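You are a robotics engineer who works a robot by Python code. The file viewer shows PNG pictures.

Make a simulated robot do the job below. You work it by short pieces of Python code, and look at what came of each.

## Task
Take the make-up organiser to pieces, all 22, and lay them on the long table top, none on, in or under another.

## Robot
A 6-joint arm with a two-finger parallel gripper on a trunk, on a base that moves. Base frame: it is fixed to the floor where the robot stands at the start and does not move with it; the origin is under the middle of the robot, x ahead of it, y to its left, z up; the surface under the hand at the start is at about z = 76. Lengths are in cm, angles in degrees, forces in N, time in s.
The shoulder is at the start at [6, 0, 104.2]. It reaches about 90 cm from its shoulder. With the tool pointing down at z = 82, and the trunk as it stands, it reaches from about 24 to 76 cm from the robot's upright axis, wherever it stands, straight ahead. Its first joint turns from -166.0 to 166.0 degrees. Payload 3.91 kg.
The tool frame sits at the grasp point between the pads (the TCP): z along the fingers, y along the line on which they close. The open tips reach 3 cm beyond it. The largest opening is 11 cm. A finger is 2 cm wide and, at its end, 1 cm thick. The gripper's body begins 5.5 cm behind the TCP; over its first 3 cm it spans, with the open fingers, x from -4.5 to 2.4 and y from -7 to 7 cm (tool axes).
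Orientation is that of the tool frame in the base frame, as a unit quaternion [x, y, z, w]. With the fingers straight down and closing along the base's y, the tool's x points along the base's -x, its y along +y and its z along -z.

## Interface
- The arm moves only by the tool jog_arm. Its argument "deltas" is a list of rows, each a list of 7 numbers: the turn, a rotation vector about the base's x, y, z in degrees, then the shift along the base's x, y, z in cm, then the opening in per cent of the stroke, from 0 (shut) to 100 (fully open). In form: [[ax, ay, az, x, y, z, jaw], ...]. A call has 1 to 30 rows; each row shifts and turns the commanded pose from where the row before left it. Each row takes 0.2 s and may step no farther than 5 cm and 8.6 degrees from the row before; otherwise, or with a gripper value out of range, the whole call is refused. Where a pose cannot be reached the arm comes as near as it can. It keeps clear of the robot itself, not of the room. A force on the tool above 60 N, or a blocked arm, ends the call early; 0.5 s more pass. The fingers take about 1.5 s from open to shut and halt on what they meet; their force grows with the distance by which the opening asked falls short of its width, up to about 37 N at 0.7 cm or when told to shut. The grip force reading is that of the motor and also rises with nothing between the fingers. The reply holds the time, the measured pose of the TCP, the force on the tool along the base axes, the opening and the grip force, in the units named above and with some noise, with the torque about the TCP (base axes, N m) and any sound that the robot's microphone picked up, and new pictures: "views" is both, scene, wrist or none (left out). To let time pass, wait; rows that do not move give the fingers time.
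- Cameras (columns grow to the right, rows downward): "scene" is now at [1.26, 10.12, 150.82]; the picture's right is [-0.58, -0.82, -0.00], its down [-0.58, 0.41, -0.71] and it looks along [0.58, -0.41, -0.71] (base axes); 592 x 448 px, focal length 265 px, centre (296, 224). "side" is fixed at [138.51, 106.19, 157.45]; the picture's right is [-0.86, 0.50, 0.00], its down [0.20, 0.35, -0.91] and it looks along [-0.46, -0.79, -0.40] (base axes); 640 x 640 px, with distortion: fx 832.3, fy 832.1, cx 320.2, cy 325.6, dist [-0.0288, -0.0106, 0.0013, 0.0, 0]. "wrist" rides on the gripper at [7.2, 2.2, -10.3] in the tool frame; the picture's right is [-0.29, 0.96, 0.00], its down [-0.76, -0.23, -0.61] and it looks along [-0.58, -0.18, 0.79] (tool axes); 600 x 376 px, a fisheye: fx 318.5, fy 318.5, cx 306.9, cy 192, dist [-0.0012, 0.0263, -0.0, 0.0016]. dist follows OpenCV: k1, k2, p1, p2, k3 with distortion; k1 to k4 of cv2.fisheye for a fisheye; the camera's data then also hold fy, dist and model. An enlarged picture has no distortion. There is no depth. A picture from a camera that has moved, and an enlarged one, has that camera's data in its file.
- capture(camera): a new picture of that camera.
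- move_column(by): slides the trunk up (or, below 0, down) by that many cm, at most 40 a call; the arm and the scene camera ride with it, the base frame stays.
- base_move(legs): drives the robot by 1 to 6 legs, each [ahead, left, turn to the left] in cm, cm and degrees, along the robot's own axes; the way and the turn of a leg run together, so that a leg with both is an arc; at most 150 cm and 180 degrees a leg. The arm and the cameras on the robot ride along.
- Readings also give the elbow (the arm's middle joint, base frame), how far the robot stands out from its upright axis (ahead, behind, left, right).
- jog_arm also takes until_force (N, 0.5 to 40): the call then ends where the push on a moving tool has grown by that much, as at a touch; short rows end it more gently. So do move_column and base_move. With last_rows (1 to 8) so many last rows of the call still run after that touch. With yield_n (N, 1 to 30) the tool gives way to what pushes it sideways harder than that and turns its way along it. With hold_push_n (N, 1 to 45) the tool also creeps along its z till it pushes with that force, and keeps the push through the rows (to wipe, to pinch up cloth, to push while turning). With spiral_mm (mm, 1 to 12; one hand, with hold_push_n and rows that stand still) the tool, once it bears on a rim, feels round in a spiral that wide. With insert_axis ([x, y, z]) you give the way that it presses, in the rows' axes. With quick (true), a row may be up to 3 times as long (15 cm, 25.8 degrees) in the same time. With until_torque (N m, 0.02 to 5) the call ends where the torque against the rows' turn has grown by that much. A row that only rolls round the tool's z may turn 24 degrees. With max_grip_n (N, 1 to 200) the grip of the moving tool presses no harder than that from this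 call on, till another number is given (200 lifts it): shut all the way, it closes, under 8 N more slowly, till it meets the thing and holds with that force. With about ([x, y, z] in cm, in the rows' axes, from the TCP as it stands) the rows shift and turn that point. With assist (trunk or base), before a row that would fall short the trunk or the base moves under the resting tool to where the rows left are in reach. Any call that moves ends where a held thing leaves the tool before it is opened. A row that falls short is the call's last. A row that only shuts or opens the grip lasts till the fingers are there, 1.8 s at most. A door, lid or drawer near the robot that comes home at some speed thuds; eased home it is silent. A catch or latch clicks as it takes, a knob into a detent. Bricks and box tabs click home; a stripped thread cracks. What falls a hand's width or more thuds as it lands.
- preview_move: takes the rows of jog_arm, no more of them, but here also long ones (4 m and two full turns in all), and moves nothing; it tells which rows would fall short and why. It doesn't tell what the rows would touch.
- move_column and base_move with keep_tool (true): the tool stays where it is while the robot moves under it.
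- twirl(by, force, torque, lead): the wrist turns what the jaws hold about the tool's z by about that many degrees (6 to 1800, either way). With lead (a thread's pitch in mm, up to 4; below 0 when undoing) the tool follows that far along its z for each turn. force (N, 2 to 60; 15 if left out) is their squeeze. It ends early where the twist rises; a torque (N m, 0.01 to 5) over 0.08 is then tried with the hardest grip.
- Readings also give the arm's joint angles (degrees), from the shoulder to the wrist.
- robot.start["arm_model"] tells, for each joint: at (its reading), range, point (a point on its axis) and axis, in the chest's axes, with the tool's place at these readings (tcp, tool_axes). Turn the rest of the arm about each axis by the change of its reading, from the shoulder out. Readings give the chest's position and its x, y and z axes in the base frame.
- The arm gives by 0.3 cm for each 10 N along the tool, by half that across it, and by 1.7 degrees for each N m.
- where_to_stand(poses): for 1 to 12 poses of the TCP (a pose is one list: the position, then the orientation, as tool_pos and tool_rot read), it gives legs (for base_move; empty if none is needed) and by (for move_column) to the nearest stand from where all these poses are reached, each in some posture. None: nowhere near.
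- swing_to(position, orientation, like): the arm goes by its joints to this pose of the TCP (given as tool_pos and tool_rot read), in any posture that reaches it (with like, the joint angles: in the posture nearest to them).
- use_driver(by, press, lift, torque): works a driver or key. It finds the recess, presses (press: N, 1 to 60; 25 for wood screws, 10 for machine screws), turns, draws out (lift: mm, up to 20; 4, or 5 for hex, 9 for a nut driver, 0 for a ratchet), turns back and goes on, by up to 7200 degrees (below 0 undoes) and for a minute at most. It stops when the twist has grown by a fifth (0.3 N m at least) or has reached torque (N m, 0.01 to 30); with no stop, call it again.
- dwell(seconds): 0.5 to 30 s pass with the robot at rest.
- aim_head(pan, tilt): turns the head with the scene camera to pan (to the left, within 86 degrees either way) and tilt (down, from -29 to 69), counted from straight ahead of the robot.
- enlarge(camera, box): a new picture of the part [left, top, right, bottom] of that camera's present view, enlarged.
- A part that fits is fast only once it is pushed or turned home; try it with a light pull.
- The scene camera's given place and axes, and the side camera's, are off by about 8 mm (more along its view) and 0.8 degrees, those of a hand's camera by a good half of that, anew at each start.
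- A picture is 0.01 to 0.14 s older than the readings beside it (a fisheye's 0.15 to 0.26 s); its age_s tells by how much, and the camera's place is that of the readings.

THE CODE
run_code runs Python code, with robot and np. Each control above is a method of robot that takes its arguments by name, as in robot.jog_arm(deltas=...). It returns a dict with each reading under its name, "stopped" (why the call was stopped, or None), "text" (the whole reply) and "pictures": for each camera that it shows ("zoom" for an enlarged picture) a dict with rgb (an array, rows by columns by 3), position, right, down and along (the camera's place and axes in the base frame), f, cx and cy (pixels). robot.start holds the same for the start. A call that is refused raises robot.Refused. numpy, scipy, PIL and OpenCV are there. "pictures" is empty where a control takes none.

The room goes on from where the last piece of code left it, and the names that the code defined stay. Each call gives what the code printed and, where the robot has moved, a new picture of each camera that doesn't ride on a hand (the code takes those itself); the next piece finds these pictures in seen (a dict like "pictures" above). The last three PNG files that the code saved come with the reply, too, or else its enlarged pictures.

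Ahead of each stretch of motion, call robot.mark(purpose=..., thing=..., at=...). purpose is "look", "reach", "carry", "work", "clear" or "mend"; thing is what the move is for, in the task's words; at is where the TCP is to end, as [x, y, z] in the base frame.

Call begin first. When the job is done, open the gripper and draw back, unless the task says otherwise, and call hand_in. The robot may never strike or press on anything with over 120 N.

Request:
begin()

```text
The code runs in /workdir/runs/start0.
t: 0.0
tool_pos: [22.87, -37.04, 108.84]
tool_rot: [-0.001, 1.0, 0.0, -0.001]
contact_force: [0.0, 0.6, 0.6]
torque: [0.01, -0.03, 0.01]
width: 11.0
grip_force: 0.0
joint angles: [65.4, 18.2, 0.0, 84.5, 0.0, 77.3, -65.4]
elbow: [9.66, -7.93, 139.65]
trunk travel left (down, up): [-48.2, 10.8]
robot x, y, heading: [-0.22, 0.21, 0.1]
stands out: [29.6, 29.6, 29.6, 44.0]
chest position: [-0.03, -0.13, 104.24]
chest axes: [[1.0, 0.0, 0.0], [0.0, 1.0, 0.0003], [0.0, -0.0003, 1.0]]
head pan, tilt: [-35.2, 45.0]
at 0 s; pictures: scene, side
```

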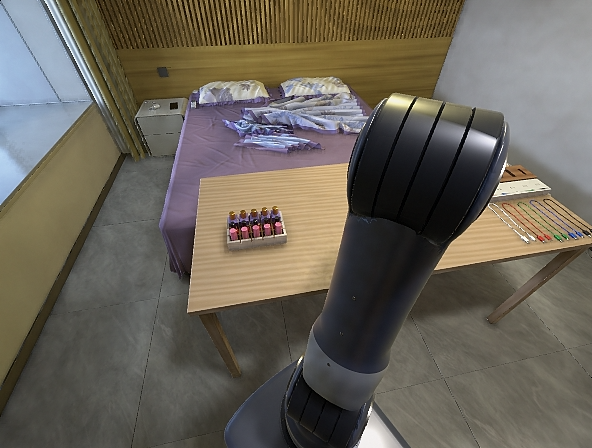

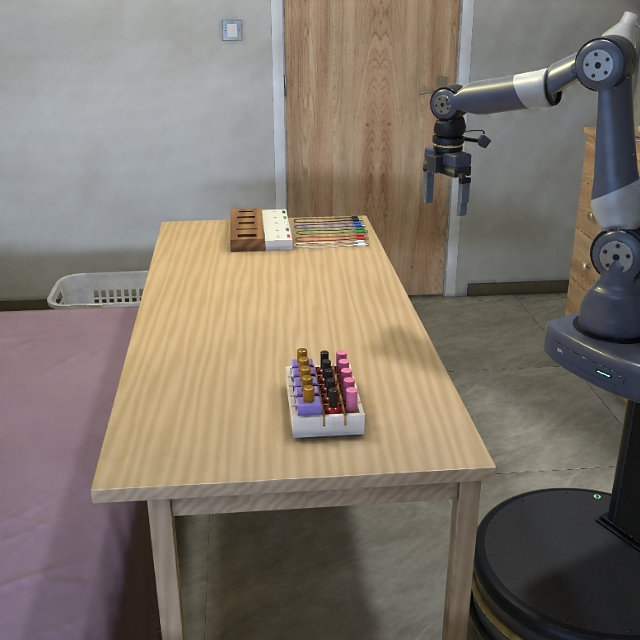

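```python
import pprint
print({k:v for k,v in robot.start.items() if k not in('pictures','text')})
from PIL import Image
def save(p,name):
    Image.fromarray(np.asarray(p['rgb']).astype(np.uint8)).save(name)
def info(p): return {k:(v if k!='rgb' else np.asarray(v).shape) for k,v in p.items()}
for k,p in robot.start['pictures'].items(): print(k,info(p))
r1=robot.enlarge(camera='side',box=[270,335,380,445]); z1=r1['pictures']['zoom']; print(info(z1)); save(z1,'z1.png')
r2=robot.enlarge(camera='scene',box=[215,190,300,260]); z2=r2['pictures']['zoom']; print(info(z2)); save(z2,'z2.png')
r3=robot.capture(camera='wrist'); w=r3['pictures']['wrist']; print(info(w)); save(w,'w.png')
```

```text
{'stopped': None, 't': 0.0, 'tool_pos': [22.87, -37.04, 108.84], 'tool_rot': [-0.001, 1.0, 0.0, -0.001], 'contact_force': [0.0, 0.6, 0.6], 'torque': [0.01, -0.03, 0.01], 'width': 11.0, 'grip_force': 0.0, 'joint angles': [65.4, 18.2, 0.0, 84.5, 0.0, 77.3, -65.4], 'elbow': [9.66, -7.93, 139.65], 'trunk travel left (down, up)': [-48.2, 10.8], 'robot x, y, heading': [-0.22, 0.21, 0.1], 'stands out': [29.6, 29.6, 29.6, 44.0], 'chest position': [-0.03, -0.13, 104.24], 'chest axes': [[1.0, 0.0, 0.0], [0.0, 1.0, 0.0003], [0.0, -0.0003, 1.0]], 'head pan, tilt': [-35.2, 45.0], 'arm_model': {'at': [65.37, 18.22, 0.0, 84.49, 0.0, 77.29, -65.37], 'range': [[-164.0, 164.0], [-84.0, 118.0], [0.0, 0.0], [2.0, 152.0], [-164.0, 164.0], [-115.0, 115.0], [-172.0, 172.0]], 'point': [[6.0, 0.03, -16.55], [5.99, 0.03, 0.02], [7.42, -3.07, 10.39], [9.55, -7.72, 35.53], [13.64, -16.65, 30.24], [22.93, -36.91, 25.22], [22.93, -36.92, 18.22]], 'axis': [[0.0, -0.0003, -1.0], [0.909, 0.4167, -0.0001], [0.0, 0.0, 0.0], [0.909, 0.4167, -0.0001], [0.4065, -0.8868, -0.2197], [0.909, 0.4167, -0.0001], [0.0, -0.0003, -1.0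]], 'slides': [False, False, False, False, False, False, False], 'tcp': [22.93, -36.92, 4.72], 'tool_axes': [[-1.0, 0.0, 0.0], [0.0, 1.0, -0.0003], [0.0, -0.0003, -1.0]]}}
scene {'position': array([  1.26,  10.12, 150.82]), 'right': array([-5.761e-01, -8.174e-01, -2.000e-04]), 'down': array([-0.5779,  0.4075, -0.7071]), 'along': array([ 0.5781, -0.4073, -0.7071]), 'f': 265.1, 'cx': 296.0, 'cy': 224.0, 'age_s': 0.044, 'rgb': (448, 592, 3)}
wrist {'position': array([ 15.78, -34.85, 119.2 ]), 'right': array([2.904e-01, 9.569e-01, 2.000e-04]), 'down': array([ 0.76  , -0.2308,  0.6076]), 'along': array([ 0.5815, -0.1763, -0.7943]), 'f': 318.5, 'cx': 306.9, 'cy': 192.0, 'fy': 318.5, 'dist': array([-0.0012,  0.0263, -0.    ,  0.0016]), 'model': 'fisheye', 'age_s': 0.163, 'rgb': (376, 600, 3)}
side {'position': array([138.51, 106.19, 157.45]), 'right': array([-0.8633,  0.5048,  0.    ]), 'down': array([ 0.2042,  0.3492, -0.9145]), 'along': array([-0.4616, -0.7895, -0.4045]), 'f': 832.3, 'cx': 320.2, 'cy': 325.6, 'fy': 832.1, 'dist': array([-0.0288, -0.0106,  0.0013,  0.    ,  0.    ]), 'model': 'radial', 'age_s': 0.054, 'rgb': (640, 640, 3)}
{'position': array([138.51, 106.19, 157.45]), 'right': array([-0.8633,  0.5048,  0.    ]), 'down': array([ 0.2042,  0.3492, -0.9145]), 'along': array([-0.4616, -0.7895, -0.4045]), 'f': 4840.8, 'cx': 291.8, 'cy': -54.8, 'age_s': 0.054, 'rgb': (640, 640, 3)}
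{'position': array([  1.26,  10.12, 150.82]), 'right': array([-5.761e-01, -8.174e-01, -2.000e-04]), 'down': array([-0.5779,  0.4075, -0.7071]), 'along': array([ 0.5781, -0.4073, -0.7071]), 'f': 1697.0, 'cx': 542.4, 'cy': 217.6, 'age_s': 0.044, 'rgb': (448, 592, 3)}
{'position': array([ 15.78, -34.85, 119.2 ]), 'right': array([2.904e-01, 9.569e-01, 2.000e-04]), 'down': array([ 0.76  , -0.2308,  0.6076]), 'along': array([ 0.5815, -0.1763, -0.7943]), 'f': 318.5, 'cx': 306.9, 'cy': 192.0, 'fy': 318.5, 'dist': array([-0.0012,  0.0263, -0.    ,  0.0016]), 'model': 'fisheye', 'age_s': 0.163, 'rgb': (376, 600, 3)}
at 0 s; pictures: z1.png, z2.png, w.png
```

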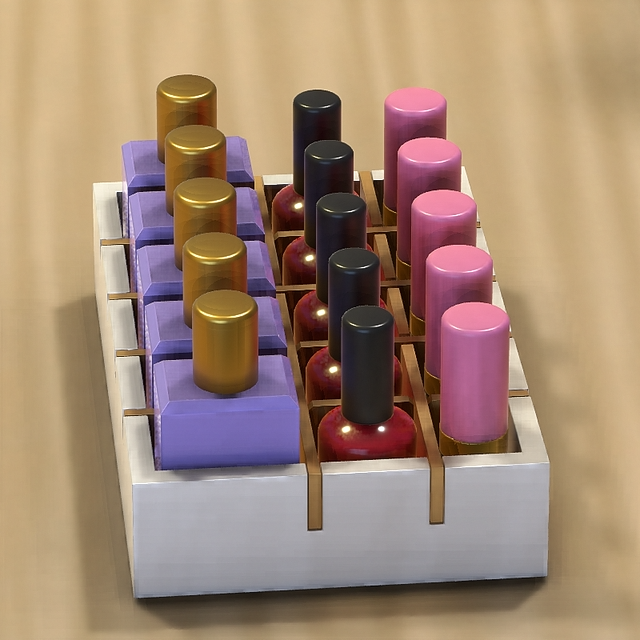

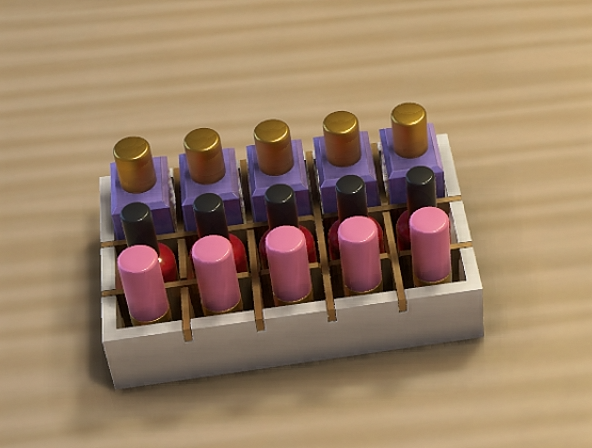

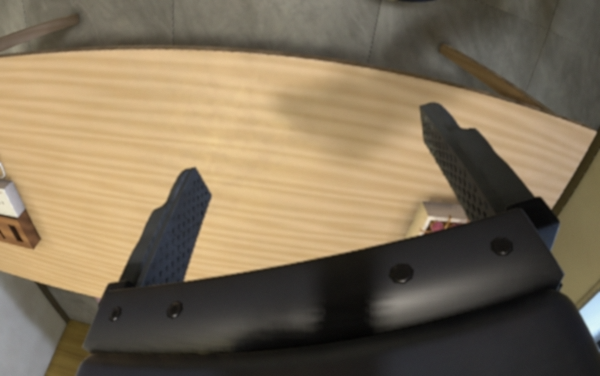

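```python
import cv2
from scipy.spatial.transform import Rotation as Rot
def ray(p,u,v):
    f=p['f']; fy=p.get('fy',f); m=p.get('model')
    K=np.array([[f,0,p['cx']],[0,fy,p['cy']],[0,0,1.]])
    pt=np.array([[[u,v]]],float)
    if m=='fisheye': x,y=cv2.fisheye.undistortPoints(pt,K,np.array(p['dist'],float))[0,0]
    elif m=='radial': x,y=cv2.undistortPoints(pt,K,np.array(p['dist'],float))[0,0]
    else: x,y=(u-p['cx'])/f,(v-p['cy'])/fy
    d=x*np.array(p['right'])+y*np.array(p['down'])+np.array(p['along'])
    return np.array(p['position'],float),d/np.linalg.norm(d)
def onz(p,u,v,z):
    o,d=ray(p,u,v); return o+d*(z-o[2])/d[2]
def proj(p,X):
    X=np.atleast_2d(np.array(X,float))-np.array(p['position'])
    c=np.stack([X@np.array(p['right']),X@np.array(p['down']),X@np.array(p['along'])],1)
    f=p['f']; fy=p.get('fy',f); m=p.get('model')
    K=np.array([[f,0,p['cx']],[0,fy,p['cy']],[0,0,1.]])
    if m=='fisheye': return cv2.fisheye.projectPoints(c[None],np.zeros(3),np.zeros(3),K,np.array(p['dist'],float))[0][0]
    D=np.array(p['dist'],float) if m=='radial' else np.zeros(5)
    return cv2.projectPoints(c,np.zeros(3),np.zeros(3),K,D)[0][:,0]
def tri(*obs):
    A=np.zeros((3,3));b=np.zeros(3);R=[]
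    for p,u,v in obs:
        o,d=ray(p,u,v);M=np.eye(3)-np.outer(d,d);A+=M;b+=M@o;R.append((o,M))
    X=np.linalg.solve(A,b)
    return X,[float(np.linalg.norm(M@(X-o))) for o,M in R]
np.set_printoptions(precision=2,suppress=True,linewidth=150)
# side: near = +y (index0) ; scene: left = +y
S={'P':[(475,316),(459,258),(444,203),(429,150),(415,99)],'N':[(367,316),(354,258),(341,203),(329,149),(317,99)],'G':[(225,304),(214,246),(204,190),(195,137),(186,86)]}
C={'P':[(138,258),(212,248),(286,238),(358,228),(429,219)],'N':[(135,212),(208,203),(280,193),(350,184),(421,175)],'G':[(131,149),(202,139),(272,131),(340,122),(408,114)]}
for k in S:
    for s,c in zip(S[k],C[k]): print(k,*tri((z1,*s),(z2,*c)))
print('tray top corners')
for s,c in [((549,462),(103,341)),((133,484),(100,177)),((93,183),(447,133)),((466,168),(482,289))]: print(*tri((z1,*s),(z2,*c)))
print('bottom',*tri((z1,547,577),(z2,115,389)))
sc=robot.start['pictures']['scene']; sd=robot.start['pictures']['side']
print('table',*tri((sd,495,467),(sc,187,311)),*tri((sd,91,490),(sc,200,178)))
for u,v in [(495,467),(91,490),(161,221),(368,216),(231,251),(368,246),(295,248)]: print(onz(sd,u,v,76))
a=robot.enlarge(camera='side',box=[290,375,370,440])['pictures']['zoom']; save(a,'a.png')
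b=robot.enlarge(camera='scene',box=[220,215,260,255])['pictures']['zoom']; save(b,'b.png')
c=robot.enlarge(camera='side',box=[80,180,520,520])['pictures']['zoom']; save(c,'c.png')
```

```text
P [65.09 -8.2  84.7 ] [0.2429889072733407, 0.24298890727333575]
P [ 63.44 -11.78  84.73] [0.24558235181149474, 0.2455823518115176]
P [ 61.78 -15.4   84.74] [0.26527468359788586, 0.26527468359787076]
P [ 60.15 -18.97  84.78] [0.26565660103683836, 0.2656566010368236]
P [ 58.5  -22.52  84.81] [0.24158842760725732, 0.24158842760726149]
N [68.24 -9.58 84.89] [0.20817052389801724, 0.20817052389801025]
N [ 66.55 -13.18  84.9 ] [0.21113671229406014, 0.21113671229405104]
N [ 64.9  -16.79  84.91] [0.23946608334252392, 0.23946608334252498]
N [ 63.25 -20.33  84.97] [0.22107185476688634, 0.2210718547668797]
N [ 61.58 -23.96  84.95] [0.23452364534640396, 0.23452364534641362]
G [ 72.33 -11.42  85.56] [0.1876750718644599, 0.18767507186446072]
G [ 70.7  -15.05  85.6 ] [0.21985164930964127, 0.21985164930966658]
G [ 69.02 -18.65  85.6 ] [0.19564917908661225, 0.1956491790866247]
G [ 67.39 -22.18  85.66] [0.20398463595150879, 0.20398463595149474]
G [ 65.72 -25.75  85.67] [0.1844082467064585, 0.18440824670646586]
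tray top corners
[64.31 -5.   80.76] [0.26360196427855753, 0.2636019642785618]
[ 76.31 -10.38  80.78] [0.2396573421282735, 0.23965734212828366]
[ 67.55 -29.37  80.88] [0.24221399786169912, 0.24221399786168696]
[ 55.53 -23.88  80.84] [0.29842804477725465, 0.29842804477725904]
bottom [64.36 -4.92 76.62] [0.292933642411843, 0.2929336424118464]
table [50.52 15.4  76.38] [0.4246293564648269, 0.42462935646483924] [113.36 -12.75  76.73] [0.2548733434136776, 0.25487334341367646]
[50.02 15.46 76.  ]
[113.09 -13.4   76.  ]
[  47.87 -155.74   76.  ]
[ -15.88 -125.19   76.  ]
[  40.66 -114.85   76.  ]
[  2.11 -97.83  76.  ]
[  22.52 -107.51   76.  ]
at 0 s; pictures: a.png, b.png, c.png
```

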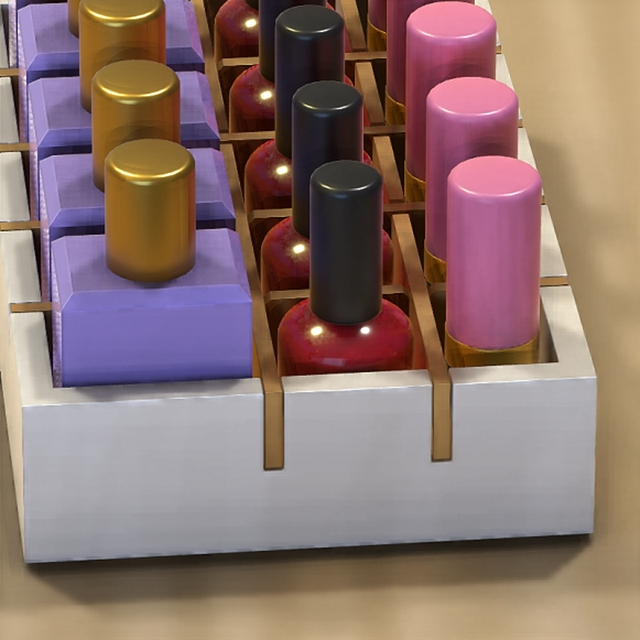

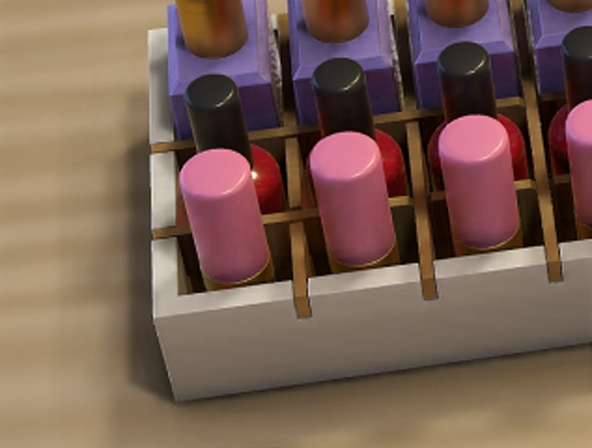

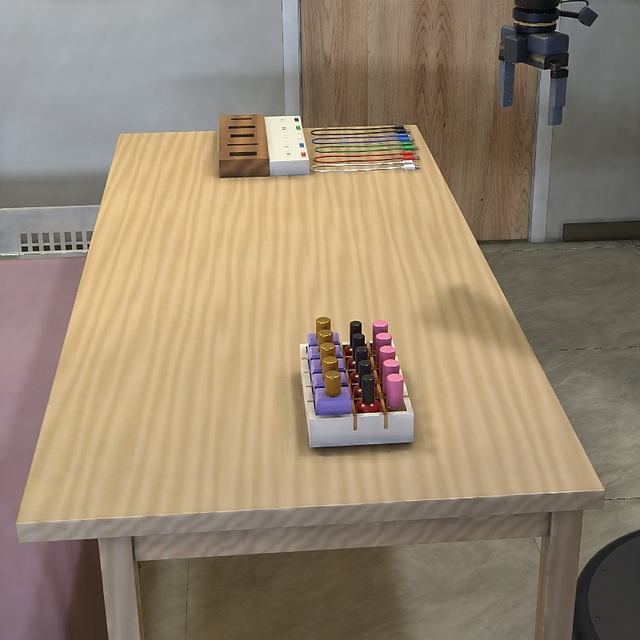

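```python
g0=robot.enlarge(camera='side',box=[395,120,501,226])['pictures']['zoom']; save(g0,'a.png'); print(info(g0))
T0=np.array(robot.start['tool_pos'])
print(proj(g0,[T0,T0+[0,5.5,-3],T0+[0,-5.5,-3],T0+[0,5.5,5.5]]))
big=cv2.resize(np.asarray(w['rgb']).astype(np.uint8),None,fx=2,fy=2,interpolation=cv2.INTER_CUBIC)
for sy in(-1,1):
    for dx in(-1,1):
        for dy in (0,1):
            for dz in (-3,0):
                u,v=proj(w,T0+[dx,sy*(5.5+dy),dz])[0]; cv2.circle(big,(int(2*u+.5),int(2*v+.5)),2,(255,0,0) if dy==0 else (0,255,0),-1)
Image.fromarray(big).save('b.png')
```

```text
{'position': array([138.51, 106.19, 157.45]), 'right': array([-0.86,  0.5 ,  0.  ]), 'down': array([ 0.2 ,  0.35, -0.91]), 'along': array([-0.46, -0.79, -0.4 ]), 'f': 4986.7, 'cx': -448.2, 'cy': 1237.3, 'age_s': 0.054, 'rgb': (640, 640, 3)}
[[289.39 455.61]
 [377.66 569.34]
 [195.78 499.67]
 [393.47 340.67]]
at 0 s; pictures: a.png, b.png
```

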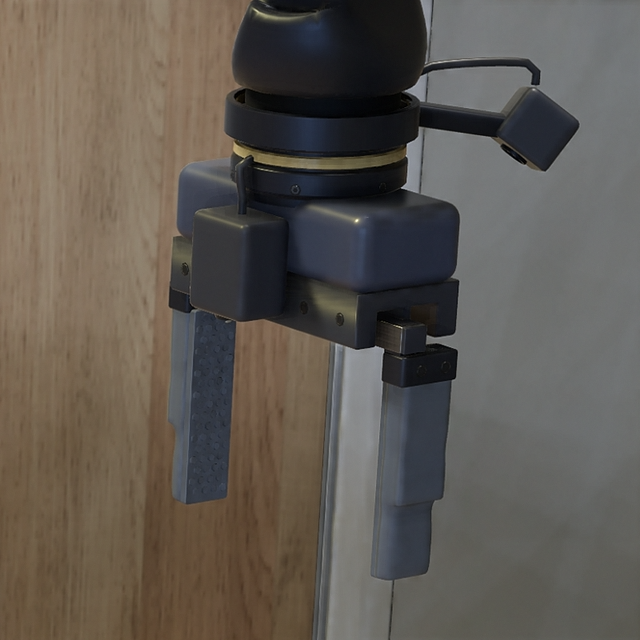

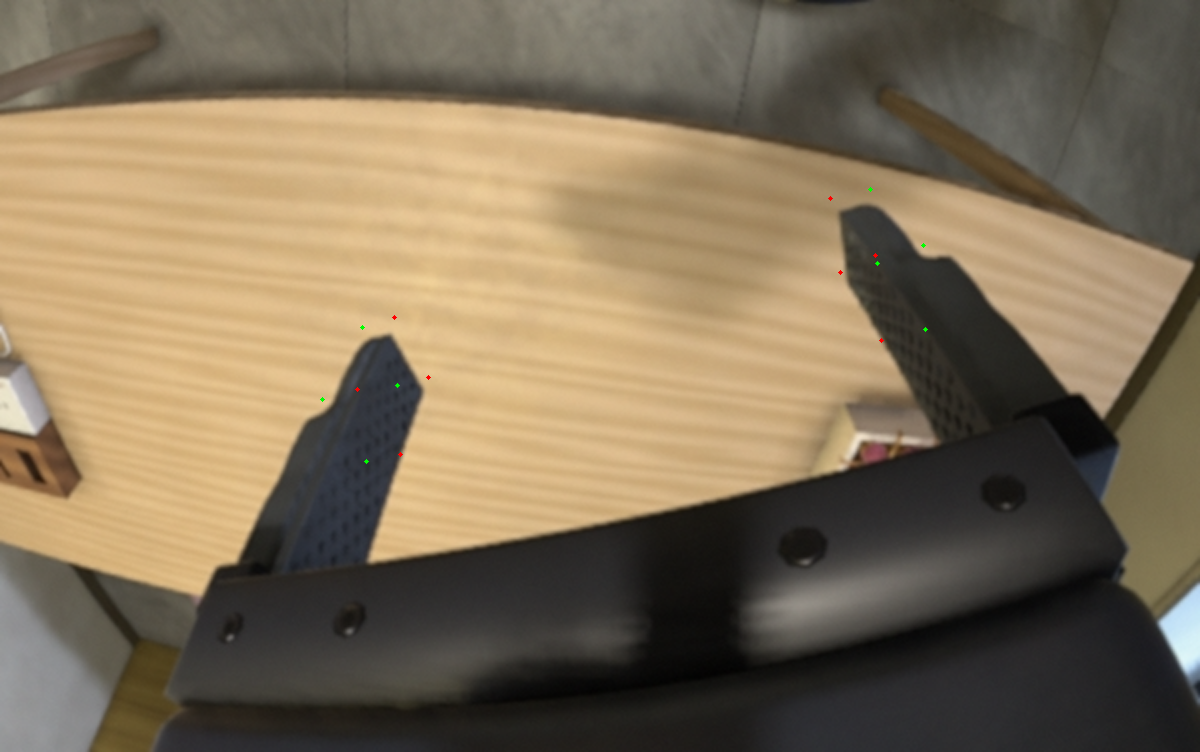

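```python
ANG=np.radians(-24.7)
EU=np.array([np.cos(ANG),np.sin(ANG),0]); EV=np.array([-np.sin(ANG),np.cos(ANG),0]); EZ=np.array([0,0,1.])
def W(u,v,z): return u*EU+v*EV+z*EZ
def UV(p): p=np.array(p,float); return np.stack([p@EU,p@EV,p@EZ],-1)
RD=Rot.from_quat([0,1,0,0])
def yaw(d): return Rot.from_euler('z',d,degrees=True)*RD
RV=yaw(-24.7); RU=yaw(65.3)
st={'p':np.array(robot.start['tool_pos'],float),'R':RD,'j':100.0,'last':robot.start}
def J(cm): return float(np.clip(cm/11*100,0,100))
def plan(wps,acc=45.,vmax=22.,wmax=38.):
    # wps: dicts p, R, j (jaw at the end of the leg), v (speed on the leg), r (rounding of the corner at its end)
    P=[st['p']];Rs=[st['R']];Js=[st['j']];V=[];RR=[0]
    for w_ in wps:
        P.append(np.array(w_.get('p',P[-1]),float));Rs.append(w_.get('R',Rs[-1]));Js.append(w_.get('j',Js[-1]));V.append(w_.get('v',vmax));RR.append(w_.get('r',0))
    n=len(V); k=vmax/wmax
    X=[np.r_[P[i],k*np.degrees((Rs[i]*Rs[0].inv()).as_rotvec()),Js[i]] for i in range(n+1)]
    L=[max(np.linalg.norm((X[i+1]-X[i])[:6]),1e-6) for i in range(n)]
    RR[-1]=0
    a=[0]*(n+1);b=[0]*(n+1)
    for i in range(1,n):
        a[i]=min(RR[i],L[i-1]*(RR[i]/max(RR[i]+RR[i-1],1e-9))); b[i]=min(RR[i],L[i]*(RR[i]/max(RR[i]+RR[i+1],1e-9)))
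    D=[];VL=[]
    for i in range(n):
        d=(X[i+1]-X[i])/L[i]; s0=X[i]+d*b[i]; s1=X[i+1]-d*a[i+1]
        for t in np.linspace(0,1,60,endpoint=False): D.append(s0+(s1-s0)*t);VL.append(V[i])
        if i<n-1 and a[i+1]>0:
            e=X[i+1]+(X[i+2]-X[i+1])/L[i+1]*b[i+1]
            for t in np.linspace(0,1,60,endpoint=False): D.append((1-t)**2*s1+2*t*(1-t)*X[i+1]+t*t*e);VL.append(V[i]+(V[i+1]-V[i])*t)
    D.append(X[-1]);VL.append(0);D=np.array(D);VL=np.array(VL,float)
    dd=np.diff(D,axis=0); ds=np.maximum(np.maximum(np.linalg.norm(dd[:,:3],axis=1),np.linalg.norm(dd[:,3:6],axis=1)),1e-9)
    VL[0]=0
    for i in range(1,len(VL)): VL[i]=min(VL[i],np.sqrt(VL[i-1]**2+2*acc*ds[i-1]))
    for i in range(len(VL)-2,-1,-1): VL[i]=min(VL[i],np.sqrt(VL[i+1]**2+2*acc*ds[i]))
    T=np.r_[0,np.cumsum(2*ds/np.maximum(VL[1:]+VL[:-1],1e-6))]
    N=max(1,int(np.ceil(T[-1]/0.2))); ts=np.linspace(0,T[-1],N+1)
    Q=np.stack([np.interp(ts,T,D[:,c]) for c in range(7)],1)
    QR=[Rot.from_rotvec(np.radians(q[3:6]/k))*Rs[0] for q in Q]
    rows=[[*np.degrees((QR[i+1]*QR[i].inv()).as_rotvec()),*(Q[i+1,:3]-Q[i,:3]),float(np.clip(Q[i+1,6],0,100))] for i in range(N)]
    return [[float(x) for x in r] for r in rows],P[-1],Rs[-1],Js[-1]
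def rep(r,tag=''):
    e=np.degrees((Rot.from_quat(r['tool_rot'])*st['R'].inv()).as_rotvec())
    print(tag,'t',r['t'],'UV',UV(r['tool_pos']),'err',UV(np.array(r['tool_pos'])-st['p']),'rot',UV(e),'F',UV(r['contact_force']),'w',r['width'],'g',r['grip_force'],'STOP: '+str(r['stopped']) if r['stopped'] else '', [l for l in r['text'].split('\n') if 'sound' in l or 'short' in l or 'heard' in l] or '')
def go(wps,tag='',extra=None,pk={},**kw):
    rows,p,R,j=plan(wps,**pk)
    if extra: rows+=extra; j=extra[-1][6]
    for i in range(0,len(rows),30):
        r=robot.jog_arm(deltas=rows[i:i+30],**kw)
        if r['stopped']: break
    st.update(p=p,R=R,j=j,last=r)
    rep(r,tag)
    if r['stopped']: st.update(p=np.array(r['tool_pos'],float))
    return r
def jaw(j,tag='jaw',**kw):
    r=robot.jog_arm(deltas=[[0,0,0,0,0,0,j]],**kw); st.update(j=j,last=r); rep(r,tag); return r
def cap(cam): return robot.capture(camera=cam)['pictures'][cam]
def zoom(cam,box): return robot.enlarge(camera=cam,box=[int(x) for x in box])['pictures']['zoom']
def up(p,s=2): return cv2.resize(np.asarray(p['rgb']).astype(np.uint8),None,fx=s,fy=s,interpolation=cv2.INTER_CUBIC)
n4=UV([61.58,-23.96,84.95]); print(n4)
H=W(n4[0]+0.4,n4[1],92.0)
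wps=[dict(p=H+[0,0,6]-3*EU,R=RV,j=J(3.0),r=8),dict(p=H,v=12)]
rows,*_=plan(wps); print(len(rows)); print(robot.preview_move(deltas=rows)['text'])
robot.mark(purpose='reach',thing='nail polish bottle',at=[float(x) for x in H])
r=go(wps); print(r['text'])
w1=cap('wrist'); r_w1=r; Image.fromarray(up(w1)).save('a.png')
s1=zoom('side',[275,290,385,400]); save(s1,'b.png')
c1=zoom('scene',[225,165,320,250]); save(c1,'c.png')
```

```text
[65.96  3.96 84.95]
14
every row is in reach
 t 4.0 UV [66.35  4.16 92.16] err [-0.    0.19  0.16] rot [ 0.09  0.14 -0.12] F [0.12 0.94 0.1 ] w 3.01 g 0.0  
t: 4.0
tool_pos: [62.02, -23.95, 92.16]
tool_rot: [0.215, 0.977, 0.001, -0.001]
contact_force: [0.5, 0.8, 0.1]
torque: [0.0, 0.03, 0.0]
width: 3.01
grip_force: 0.0
joint angles: [23.3, 59.1, 0.0, 48.1, 0.3, 73.0, 1.4]
elbow: [33.19, -11.78, 125.35]
joints allow a turn about the tool's z of: [170.0, -170.0]
trunk travel left (down, up): [-48.2, 10.8]
robot x, y, heading: [-0.22, 0.21, 0.1]
stands out: [67.1, 29.6, 29.6, 30.2]
chest position: [0.09, -0.04, 104.33]
chest axes: [[1.0, 0.0, -0.0011], [0.0, 1.0, 0.0002], [0.0011, -0.0002, 1.0]]
head pan, tilt: [-35.2, 45.0]
at 4 s; pictures: scene, side, a.png, b.png, c.png
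```

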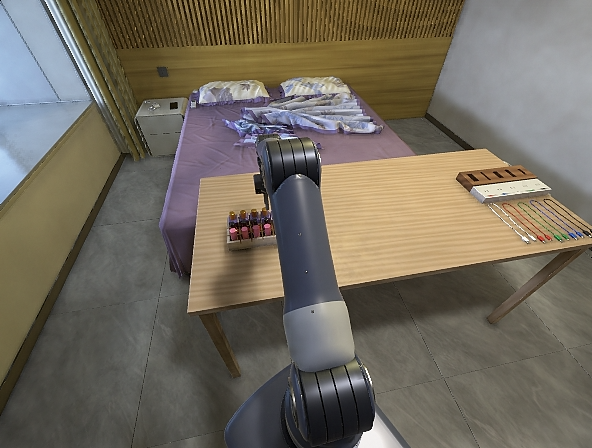

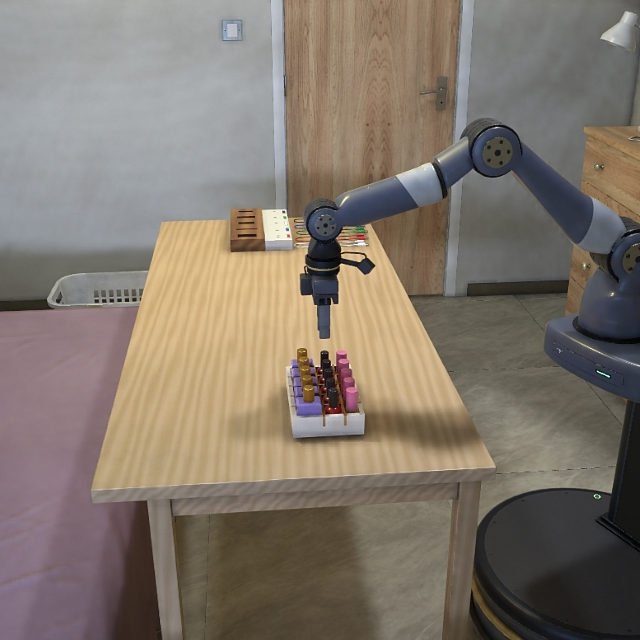

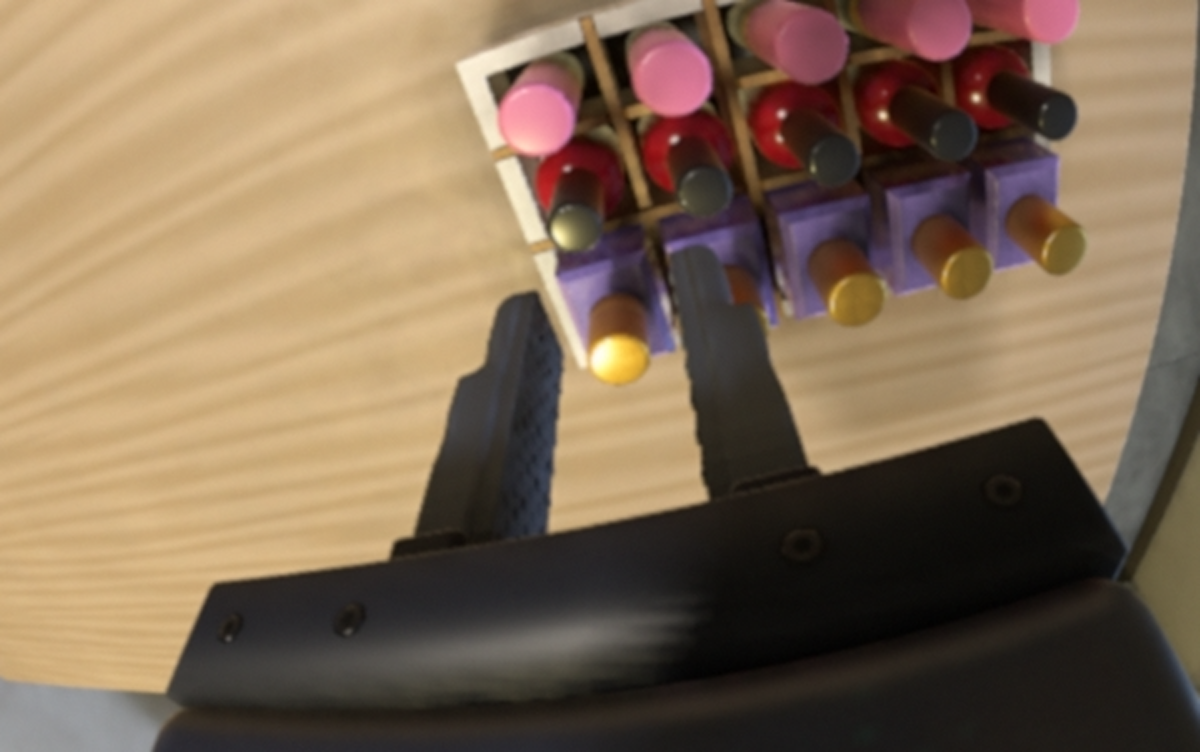

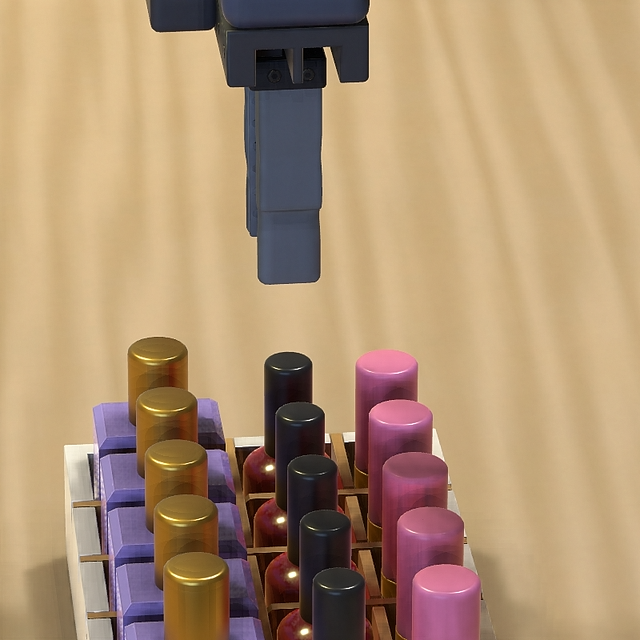

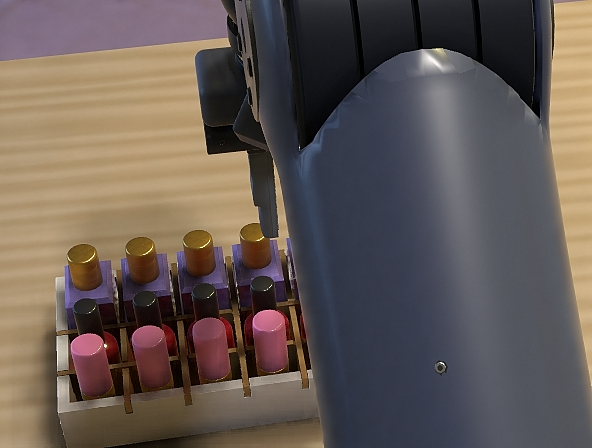

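```python
Tp=np.array(r_w1['tool_pos']); TR=Rot.from_quat(r_w1['tool_rot'])
X,e=tri((s1,320,282),(c1,261,237.5)); print('finger corner seen',UV(X),e,'true',UV(Tp+TR.apply([1,2.5,3])))
s1b=zoom('side',[305,310,345,350]); save(s1b,'b.png'); c1b=zoom('scene',[255,190,285,215]); save(c1b,'c.png')
def dots(p,X,s=1,img=None,col=(255,0,0),rad=2):
    im=up(p,s) if img is None else img
    for u,v in proj(p,X):
        cv2.circle(im,(int(round((u+.5)*s-.5)),int(round((v+.5)*s-.5))),rad,col,-1)
    return im
FC=[[x,sy*y,3] for x in(-1,1) for sy in(-1,1) for y in(1.5,2.5)]
Image.fromarray(dots(s1b,Tp+TR.apply(FC))).save('b.png'); Image.fromarray(dots(c1b,Tp+TR.apply(FC))).save('c.png')
caps={k:np.array([tri((z1,*s),(z2,*c))[0] for s,c in zip(S[k],C[k])]) for k in S}
for k in caps: print(k,UV(caps[k]))
im=dots(w1,Tp+TR.apply(FC),2)
im=dots(w1,np.vstack(list(caps.values()))+0.4*EU-0.4*EZ,2,im,(0,255,0)); Image.fromarray(im).save('a.png')
print(info(w1))
```

```text
finger corner seen [65.29  7.73 89.68] [0.24393060913927433, 0.24393060913928175] true [65.35  6.66 89.17]
P [[62.57 19.75 84.7 ]
 [62.56 15.81 84.73]
 [62.56 11.82 84.74]
 [62.57  7.9  84.78]
 [62.55  3.99 84.81]]
N [[65.99 19.81 84.89]
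 [65.97 15.83 84.9 ]
 [65.98 11.87 84.91]
 [65.96  7.96 84.97]
 [65.96  3.97 84.95]]
G [[70.48 19.85 85.56]
 [70.52 15.87 85.6 ]
 [70.5  11.9  85.6 ]
 [70.49  8.   85.66]
 [70.47  4.07 85.67]]
{'position': array([ 56.35, -19.01, 102.47]), 'right': array([0.67, 0.75, 0.  ]), 'down': array([ 0.59, -0.53,  0.61]), 'along': array([ 0.45, -0.4 , -0.8 ]), 'f': 318.5, 'cx': 306.9, 'cy': 192.0, 'fy': 318.5, 'dist': array([-0.  ,  0.03, -0.  ,  0.  ]), 'model': 'fisheye', 'age_s': 0.182, 'rgb': (376, 600, 3)}
at 4 s; pictures: b.png, c.png, a.png
```

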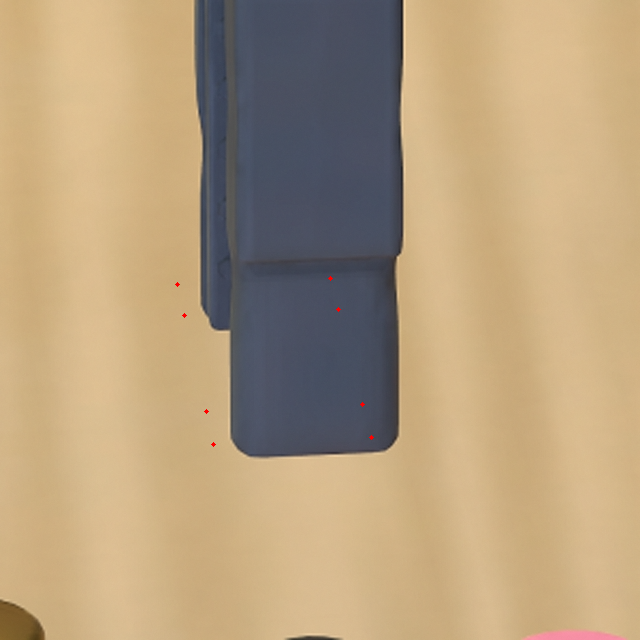

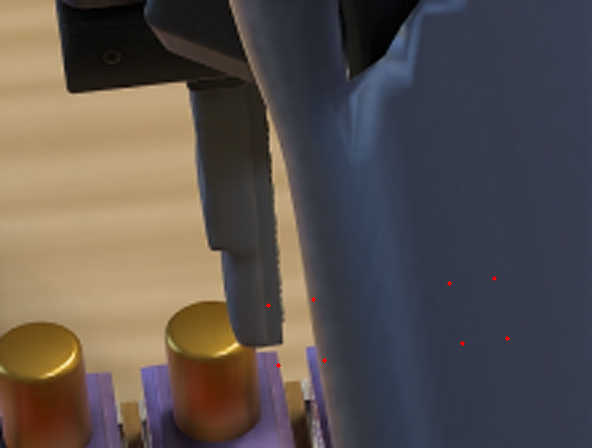

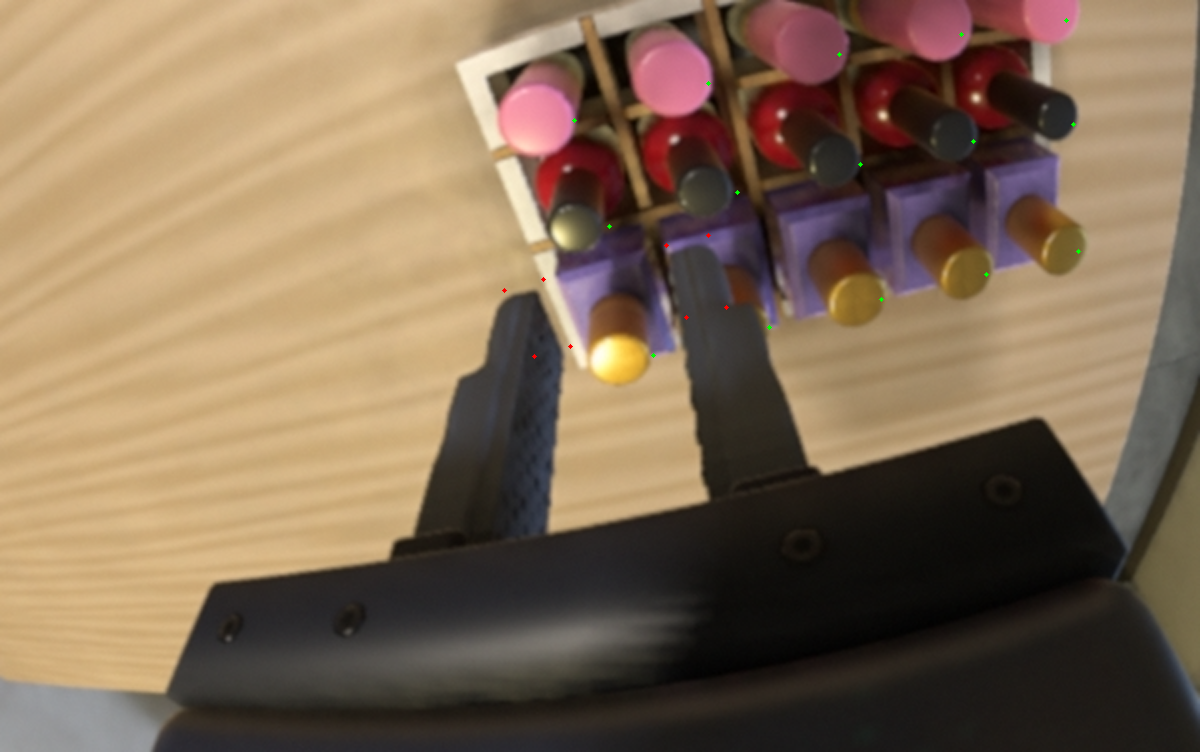

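```python
from scipy.optimize import least_squares
def corr(p,x,frame=None):
    q=dict(p); dp=np.array(x[:3]); rv=np.radians(x[3:6])
    if frame is not None: dp=frame.apply(dp); rv=frame.apply(rv)
    Rr=Rot.from_rotvec(rv); q['position']=np.array(p['position'])+dp
    for k in('right','down','along'): q[k]=Rr.apply(np.array(p[k]))
    return q
def h(u,v,s=2): return ((u+.5)/s-.5,(v+.5)/s-.5)
R0=Rot.from_quat(robot.start['tool_rot'])
names=[(k,i) for k in 'PNG' for i in range(5)]+[('T',i) for i in range(4)]
TS=[((549,462),(103,341)),((133,484),(100,177)),((93,183),(447,133)),((466,168),(482,289))]
X0=np.vstack([caps[k] for k in 'PNG']+[tri((z1,*s),(z2,*c))[0] for s,c in TS])
OB=[] # cam index, picture, frame, point (name or xyz), uv, sigma
for k in 'PNG':
    for i in range(5): OB+= [(0,z1,None,(k,i),S[k][i],1.5),(1,z2,None,(k,i),C[k][i],1.5)]
for i,(s,c) in enumerate(TS): OB+=[(0,z1,None,('T',i),s,2),(1,z2,None,('T',i),c,2)]
for n_,uv in {('P',4):(537,120),('P',3):(676,78),('P',2):(811,47),('N',4):(576,227),('N',3):(705,191),('N',2):(834,160),('N',1):(953,135),('N',0):(1056,116),('G',4):(619,359),('G',2):(857,300),('G',1):(967,272),('G',0):(1064,249),('T',3):(456,65)}.items(): OB.append((2,w1,TR,n_,h(*uv),1.0))
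for f_,uv in [((1,-1.5,3),(538,291)),((-1,-1.5,3),(563,352)),((1,1.5,3),(668,254)),((1,2.5,3),(710,245))]: OB.append((2,w1,TR,Tp+TR.apply(f_),h(*uv),2))
for f_,uv in [((1,-5.5,3),(390,334)),((-1,-5.5,3),(423,390)),((1,5.5,3),(839,212)),((-1,5.5,3),(848,280))]: OB.append((2,w,R0,T0+R0.apply(f_),h(*uv),2))
for f_,uv in [((1,2.5,3),(397,451)),((-1,2.5,3),(233,458)),((-1,-1.5,3),(205,329))]: OB.append((0,s1b,None,Tp+TR.apply(f_),uv,5))
for f_,uv in [((1,2.5,3),(232,346)),((1,1.5,3),(282,343))]: OB.append((1,c1b,None,Tp+TR.apply(f_),uv,4))
for f_,uv in [((-1,-5.5,3),(188,504)),((1,-5.5,3),(228,498))]: OB.append((0,g0,None,T0+R0.apply(f_),uv,3))
def solve(OB):
    def res(x):
        cs=x[:18].reshape(3,6); X=x[18:].reshape(-1,3); o=[]
        for ci,p,fr,n_,uv,sg in OB:
            P=X[names.index(n_)] if isinstance(n_,tuple) else n_
            o+=list((proj(corr(p,cs[ci],fr),P)[0]-uv)/sg)
        o+=list((cs/np.array([[.7]*3+[.6]*3]*2+[[.35]*3+[.35]*3])).ravel())
        for a_ in (0,5,10): o+=list((X[a_:a_+5,2]-X[a_:a_+5,2].mean())/0.03)
        o+=list((X[15:,2]-X[15:,2].mean())/0.05)
        return np.array(o)
    s=least_squares(res,np.r_[np.zeros(18),X0.ravel()])
    return s.x[:18].reshape(3,6),s.x[18:].reshape(-1,3),s
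CS,XB,s_=solve(OB); print(CS,np.sqrt(np.mean(s_.fun**2)),np.abs(s_.fun).max()); print(UV(XB))
def SD(p): return corr(p,CS[0])
def SC(p): return corr(p,CS[1])
def WR(p,r=None): return corr(p,CS[2],Rot.from_quat((r or st['last'])['tool_rot']))
print('tray bottom',UV(tri((SD(z1),547,577),(SC(z2),115,389))[0]))
print('table',UV(tri((SD(sd),495,467),(SC(sc),187,311))[0]),UV(tri((SD(sd),91,490),(SC(sc),200,178))[0]))
print('cap dia',[ (k,round(d/4840.8*((XB[i]-z1['position'])@z1['along']),2)) for k,d,i in[('P',68,0),('N',52,5),('G',65,10)]])
print('nail cap bottom',UV(onz(SD(z1),367,423,80.3)),'perfume shoulder',UV(onz(SD(z1),225,393,82.0)))
```

```text
[[-0.49 -0.54  0.07  0.09  0.01  0.18]
 [-0.48 -0.    0.2  -0.02  0.27 -0.39]
 [ 0.06 -0.01  0.44 -0.19 -0.16  0.19]] 0.43513856454719374 1.8211663327346201
[[62.51 18.93 84.32]
 [62.52 14.95 84.32]
 [62.52 10.97 84.32]
 [62.53  7.05 84.33]
 [62.53  3.06 84.33]
 [65.95 18.92 84.48]
 [65.94 14.96 84.48]
 [65.96 10.99 84.48]
 [65.95  7.02 84.49]
 [65.96  3.05 84.48]
 [70.47 18.96 85.15]
 [70.5  14.98 85.15]
 [70.51 10.97 85.15]
 [70.51  7.03 85.16]
 [70.5   3.04 85.16]
 [60.42 21.49 80.33]
 [73.63 21.58 80.32]
 [73.67  0.5  80.32]
 [60.44  0.47 80.32]]
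tray bottom [60.44 21.58 76.21]
table [39.28 34.39 76.15] [108.46  34.74  76.1 ]
cap dia [('P', np.float64(2.17)), ('N', np.float64(1.66)), ('G', np.float64(2.06))]
nail cap bottom [65.88 18.4  80.3 ] perfume shoulder [70.51 19.04 82.  ]
at 4 s; pictures: none, as the robot has not moved
```

```python
st['p']=np.array(st['last']['tool_pos'],float)
VS=[18.93,14.96,10.99,7.03,3.05]
G=W(65.98,VS[4],85.0)
robot.mark(purpose='reach',thing='nail polish bottle',at=[float(x) for x in G])
r=go([dict(p=G+[0,0,4.5],r=1.5,v=8),dict(p=G,v=6)],until_force=6)
w2=WR(cap('wrist')); Image.fromarray(dots(w2,XB,2)).save('a.png')
if not r['stopped']:
    r=jaw(0,max_grip_n=15)
    w3=WR(cap('wrist')); Image.fromarray(dots(w3,XB,2)).save('b.png')
save(zoom('side',[275,320,385,430]),'c.png')
```

```text
t 7.5 UV [65.96  2.88 85.06] err [-0.02 -0.17  0.06] rot [ 0.09  0.14 -0.12] F [0.09 0.04 0.2 ] w 3.01 g 0.1  
jaw t 8.7 UV [65.97  2.89 85.05] err [-0.01 -0.16  0.05] rot [ 0.    0.   -0.12] F [0.98 0.01 0.9 ] w 1.59 g 13.5
at 9 s; pictures: scene, side, a.png, b.png, c.png
```

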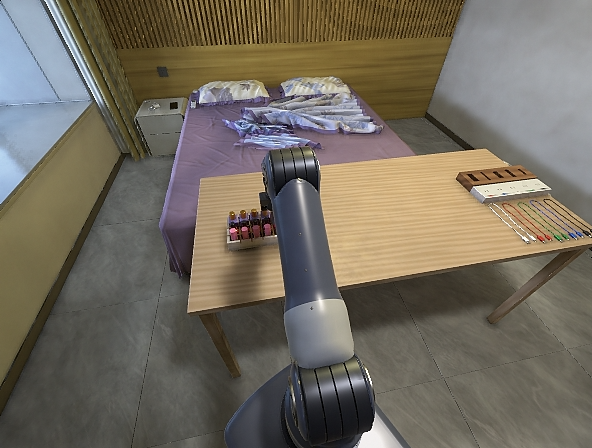

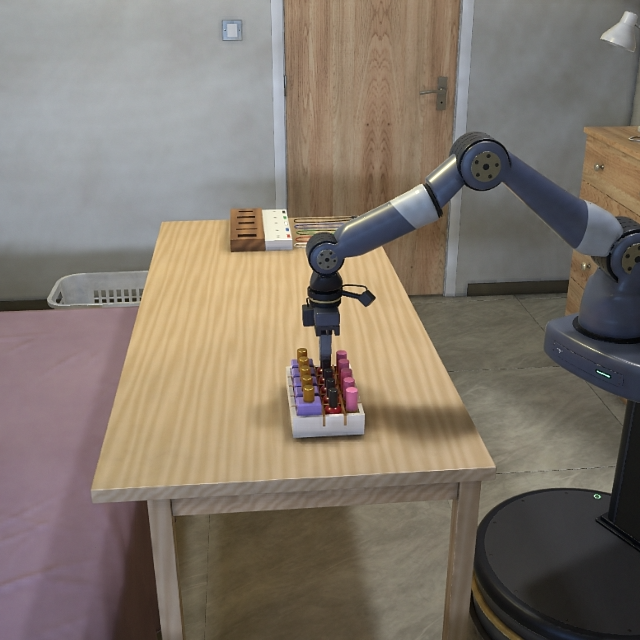

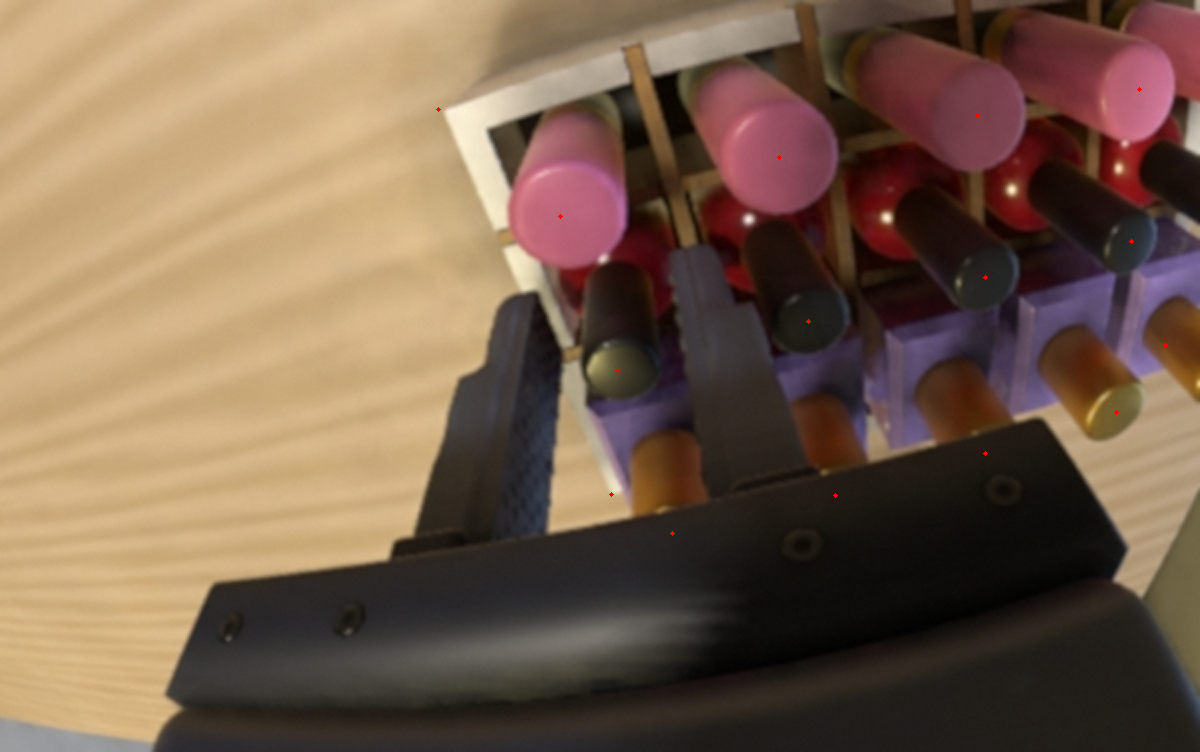

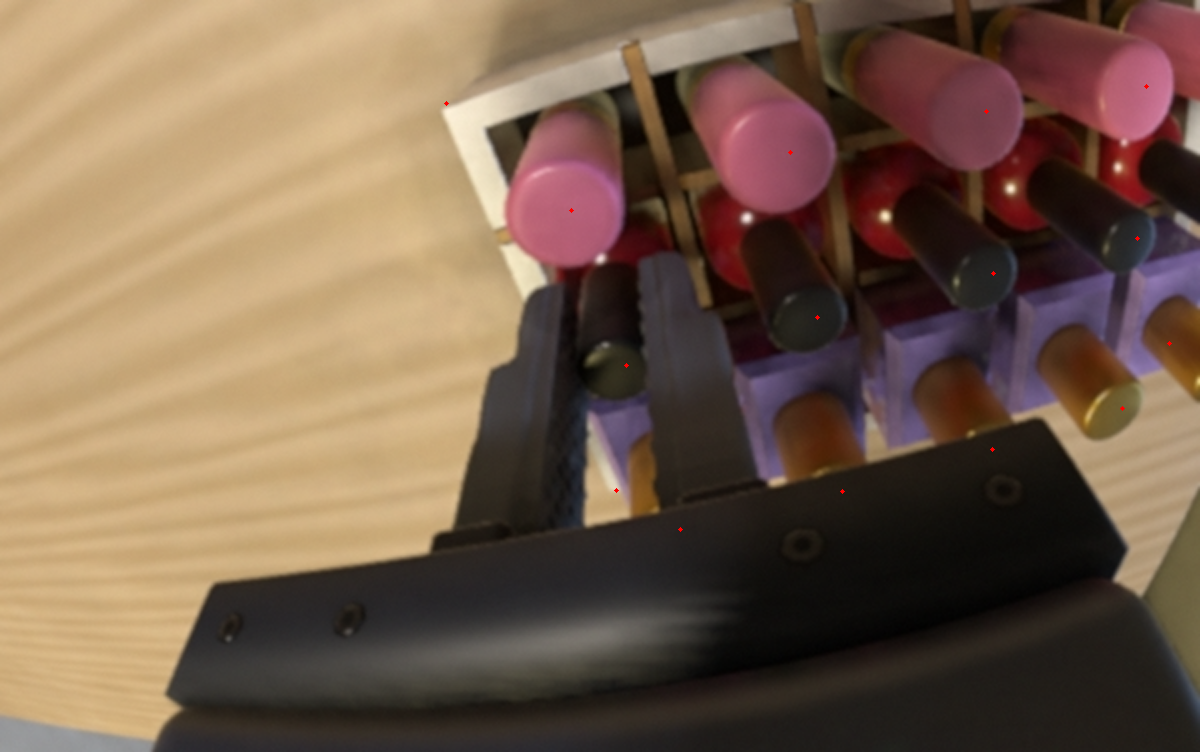

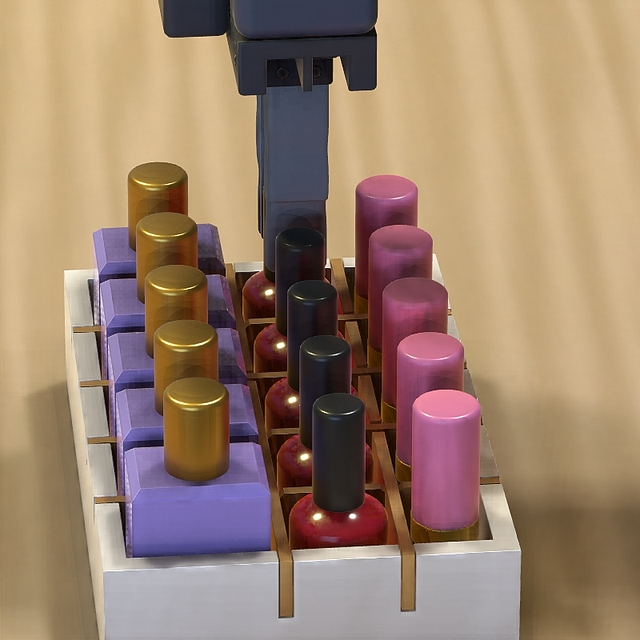

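```python
st['p']=st['p']-0.12*EV
def carry_wps(D,ztop,r1=2.5,r2=4,vup=14,vdn=14,R=None):
    p=st['p']; a=p.copy(); a[2]=ztop; b=np.array(D,float); b[2]=ztop
    w2_=dict(p=b,r=r2)
    if R is not None: w2_['R']=R
    return [dict(p=a,r=r1,v=vup),w2_,dict(p=D,v=vdn)]
NS=[(45.3,0.5+6*i) for i in range(5)]
D=W(*NS[0],85.3)
robot.mark(purpose='carry',thing='nail polish bottle',at=[float(x) for x in D-[0,0,.8]])
r=go(carry_wps(D,95.5,r2=6))
s2=SD(zoom('side',[370,310,440,380])); save(s2,'a.png')
if not r['stopped'] and r['width']>1:
    r=go([dict(p=D-[0,0,1.6],v=1.2)],until_force=2.5); print(r['text'])
w2=WR(cap('wrist')); Image.fromarray(up(w2)).save('b.png')
save(zoom('side',[370,310,440,380]),'c.png')
```

```text
t 11.7 UV [44.98  0.58 85.14] err [-0.32  0.08 -0.16] rot [ 0.    0.   -0.12] F [ 0.2  -0.68 -0.4 ] w 1.59 g 13.0  
 t 13.5 UV [45.15  0.61 84.2 ] err [-0.15  0.11  0.5 ] rot [ 0.    0.   -0.12] F [-0.08  0.41 -0.3 ] w 1.59 g 12.9 STOP: stopped in row 7: the force on the tool changed by as much as was asked; the commanded pose now lies on the row's line, as far along as the tool got 
t: 13.5
tool_pos: [41.28, -18.31, 84.2]
tool_rot: [0.215, 0.977, 0.0, 0.0]
contact_force: [0.1, 0.4, -0.3]
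torque: [0.05, -0.03, -0.01]
width: 1.59
grip_force: 12.9
joint angles: [27.7, 41.6, 0.0, 101.4, 0.2, 37.1, -3.0]
elbow: [25.42, -10.01, 133.28]
joints allow a turn about the tool's z of: [170.0, -170.0]
trunk travel left (down, up): [-48.2, 10.8]
robot x, y, heading: [-0.22, 0.21, 0.1]
stands out: [47.2, 29.6, 29.6, 29.6]
chest position: [0.05, -0.03, 104.33]
chest axes: [[1.0, 0.0, -0.0007], [0.0, 1.0, 0.0001], [0.0007, -0.0001, 1.0]]
head pan, tilt: [-35.2, 45.0]
stopped in row 7: the force on the tool changed by as much as was asked; the commanded pose now lies on the row's line, as far along as the tool got
at 13 s; pictures: scene, side, a.png, b.png, c.png
```

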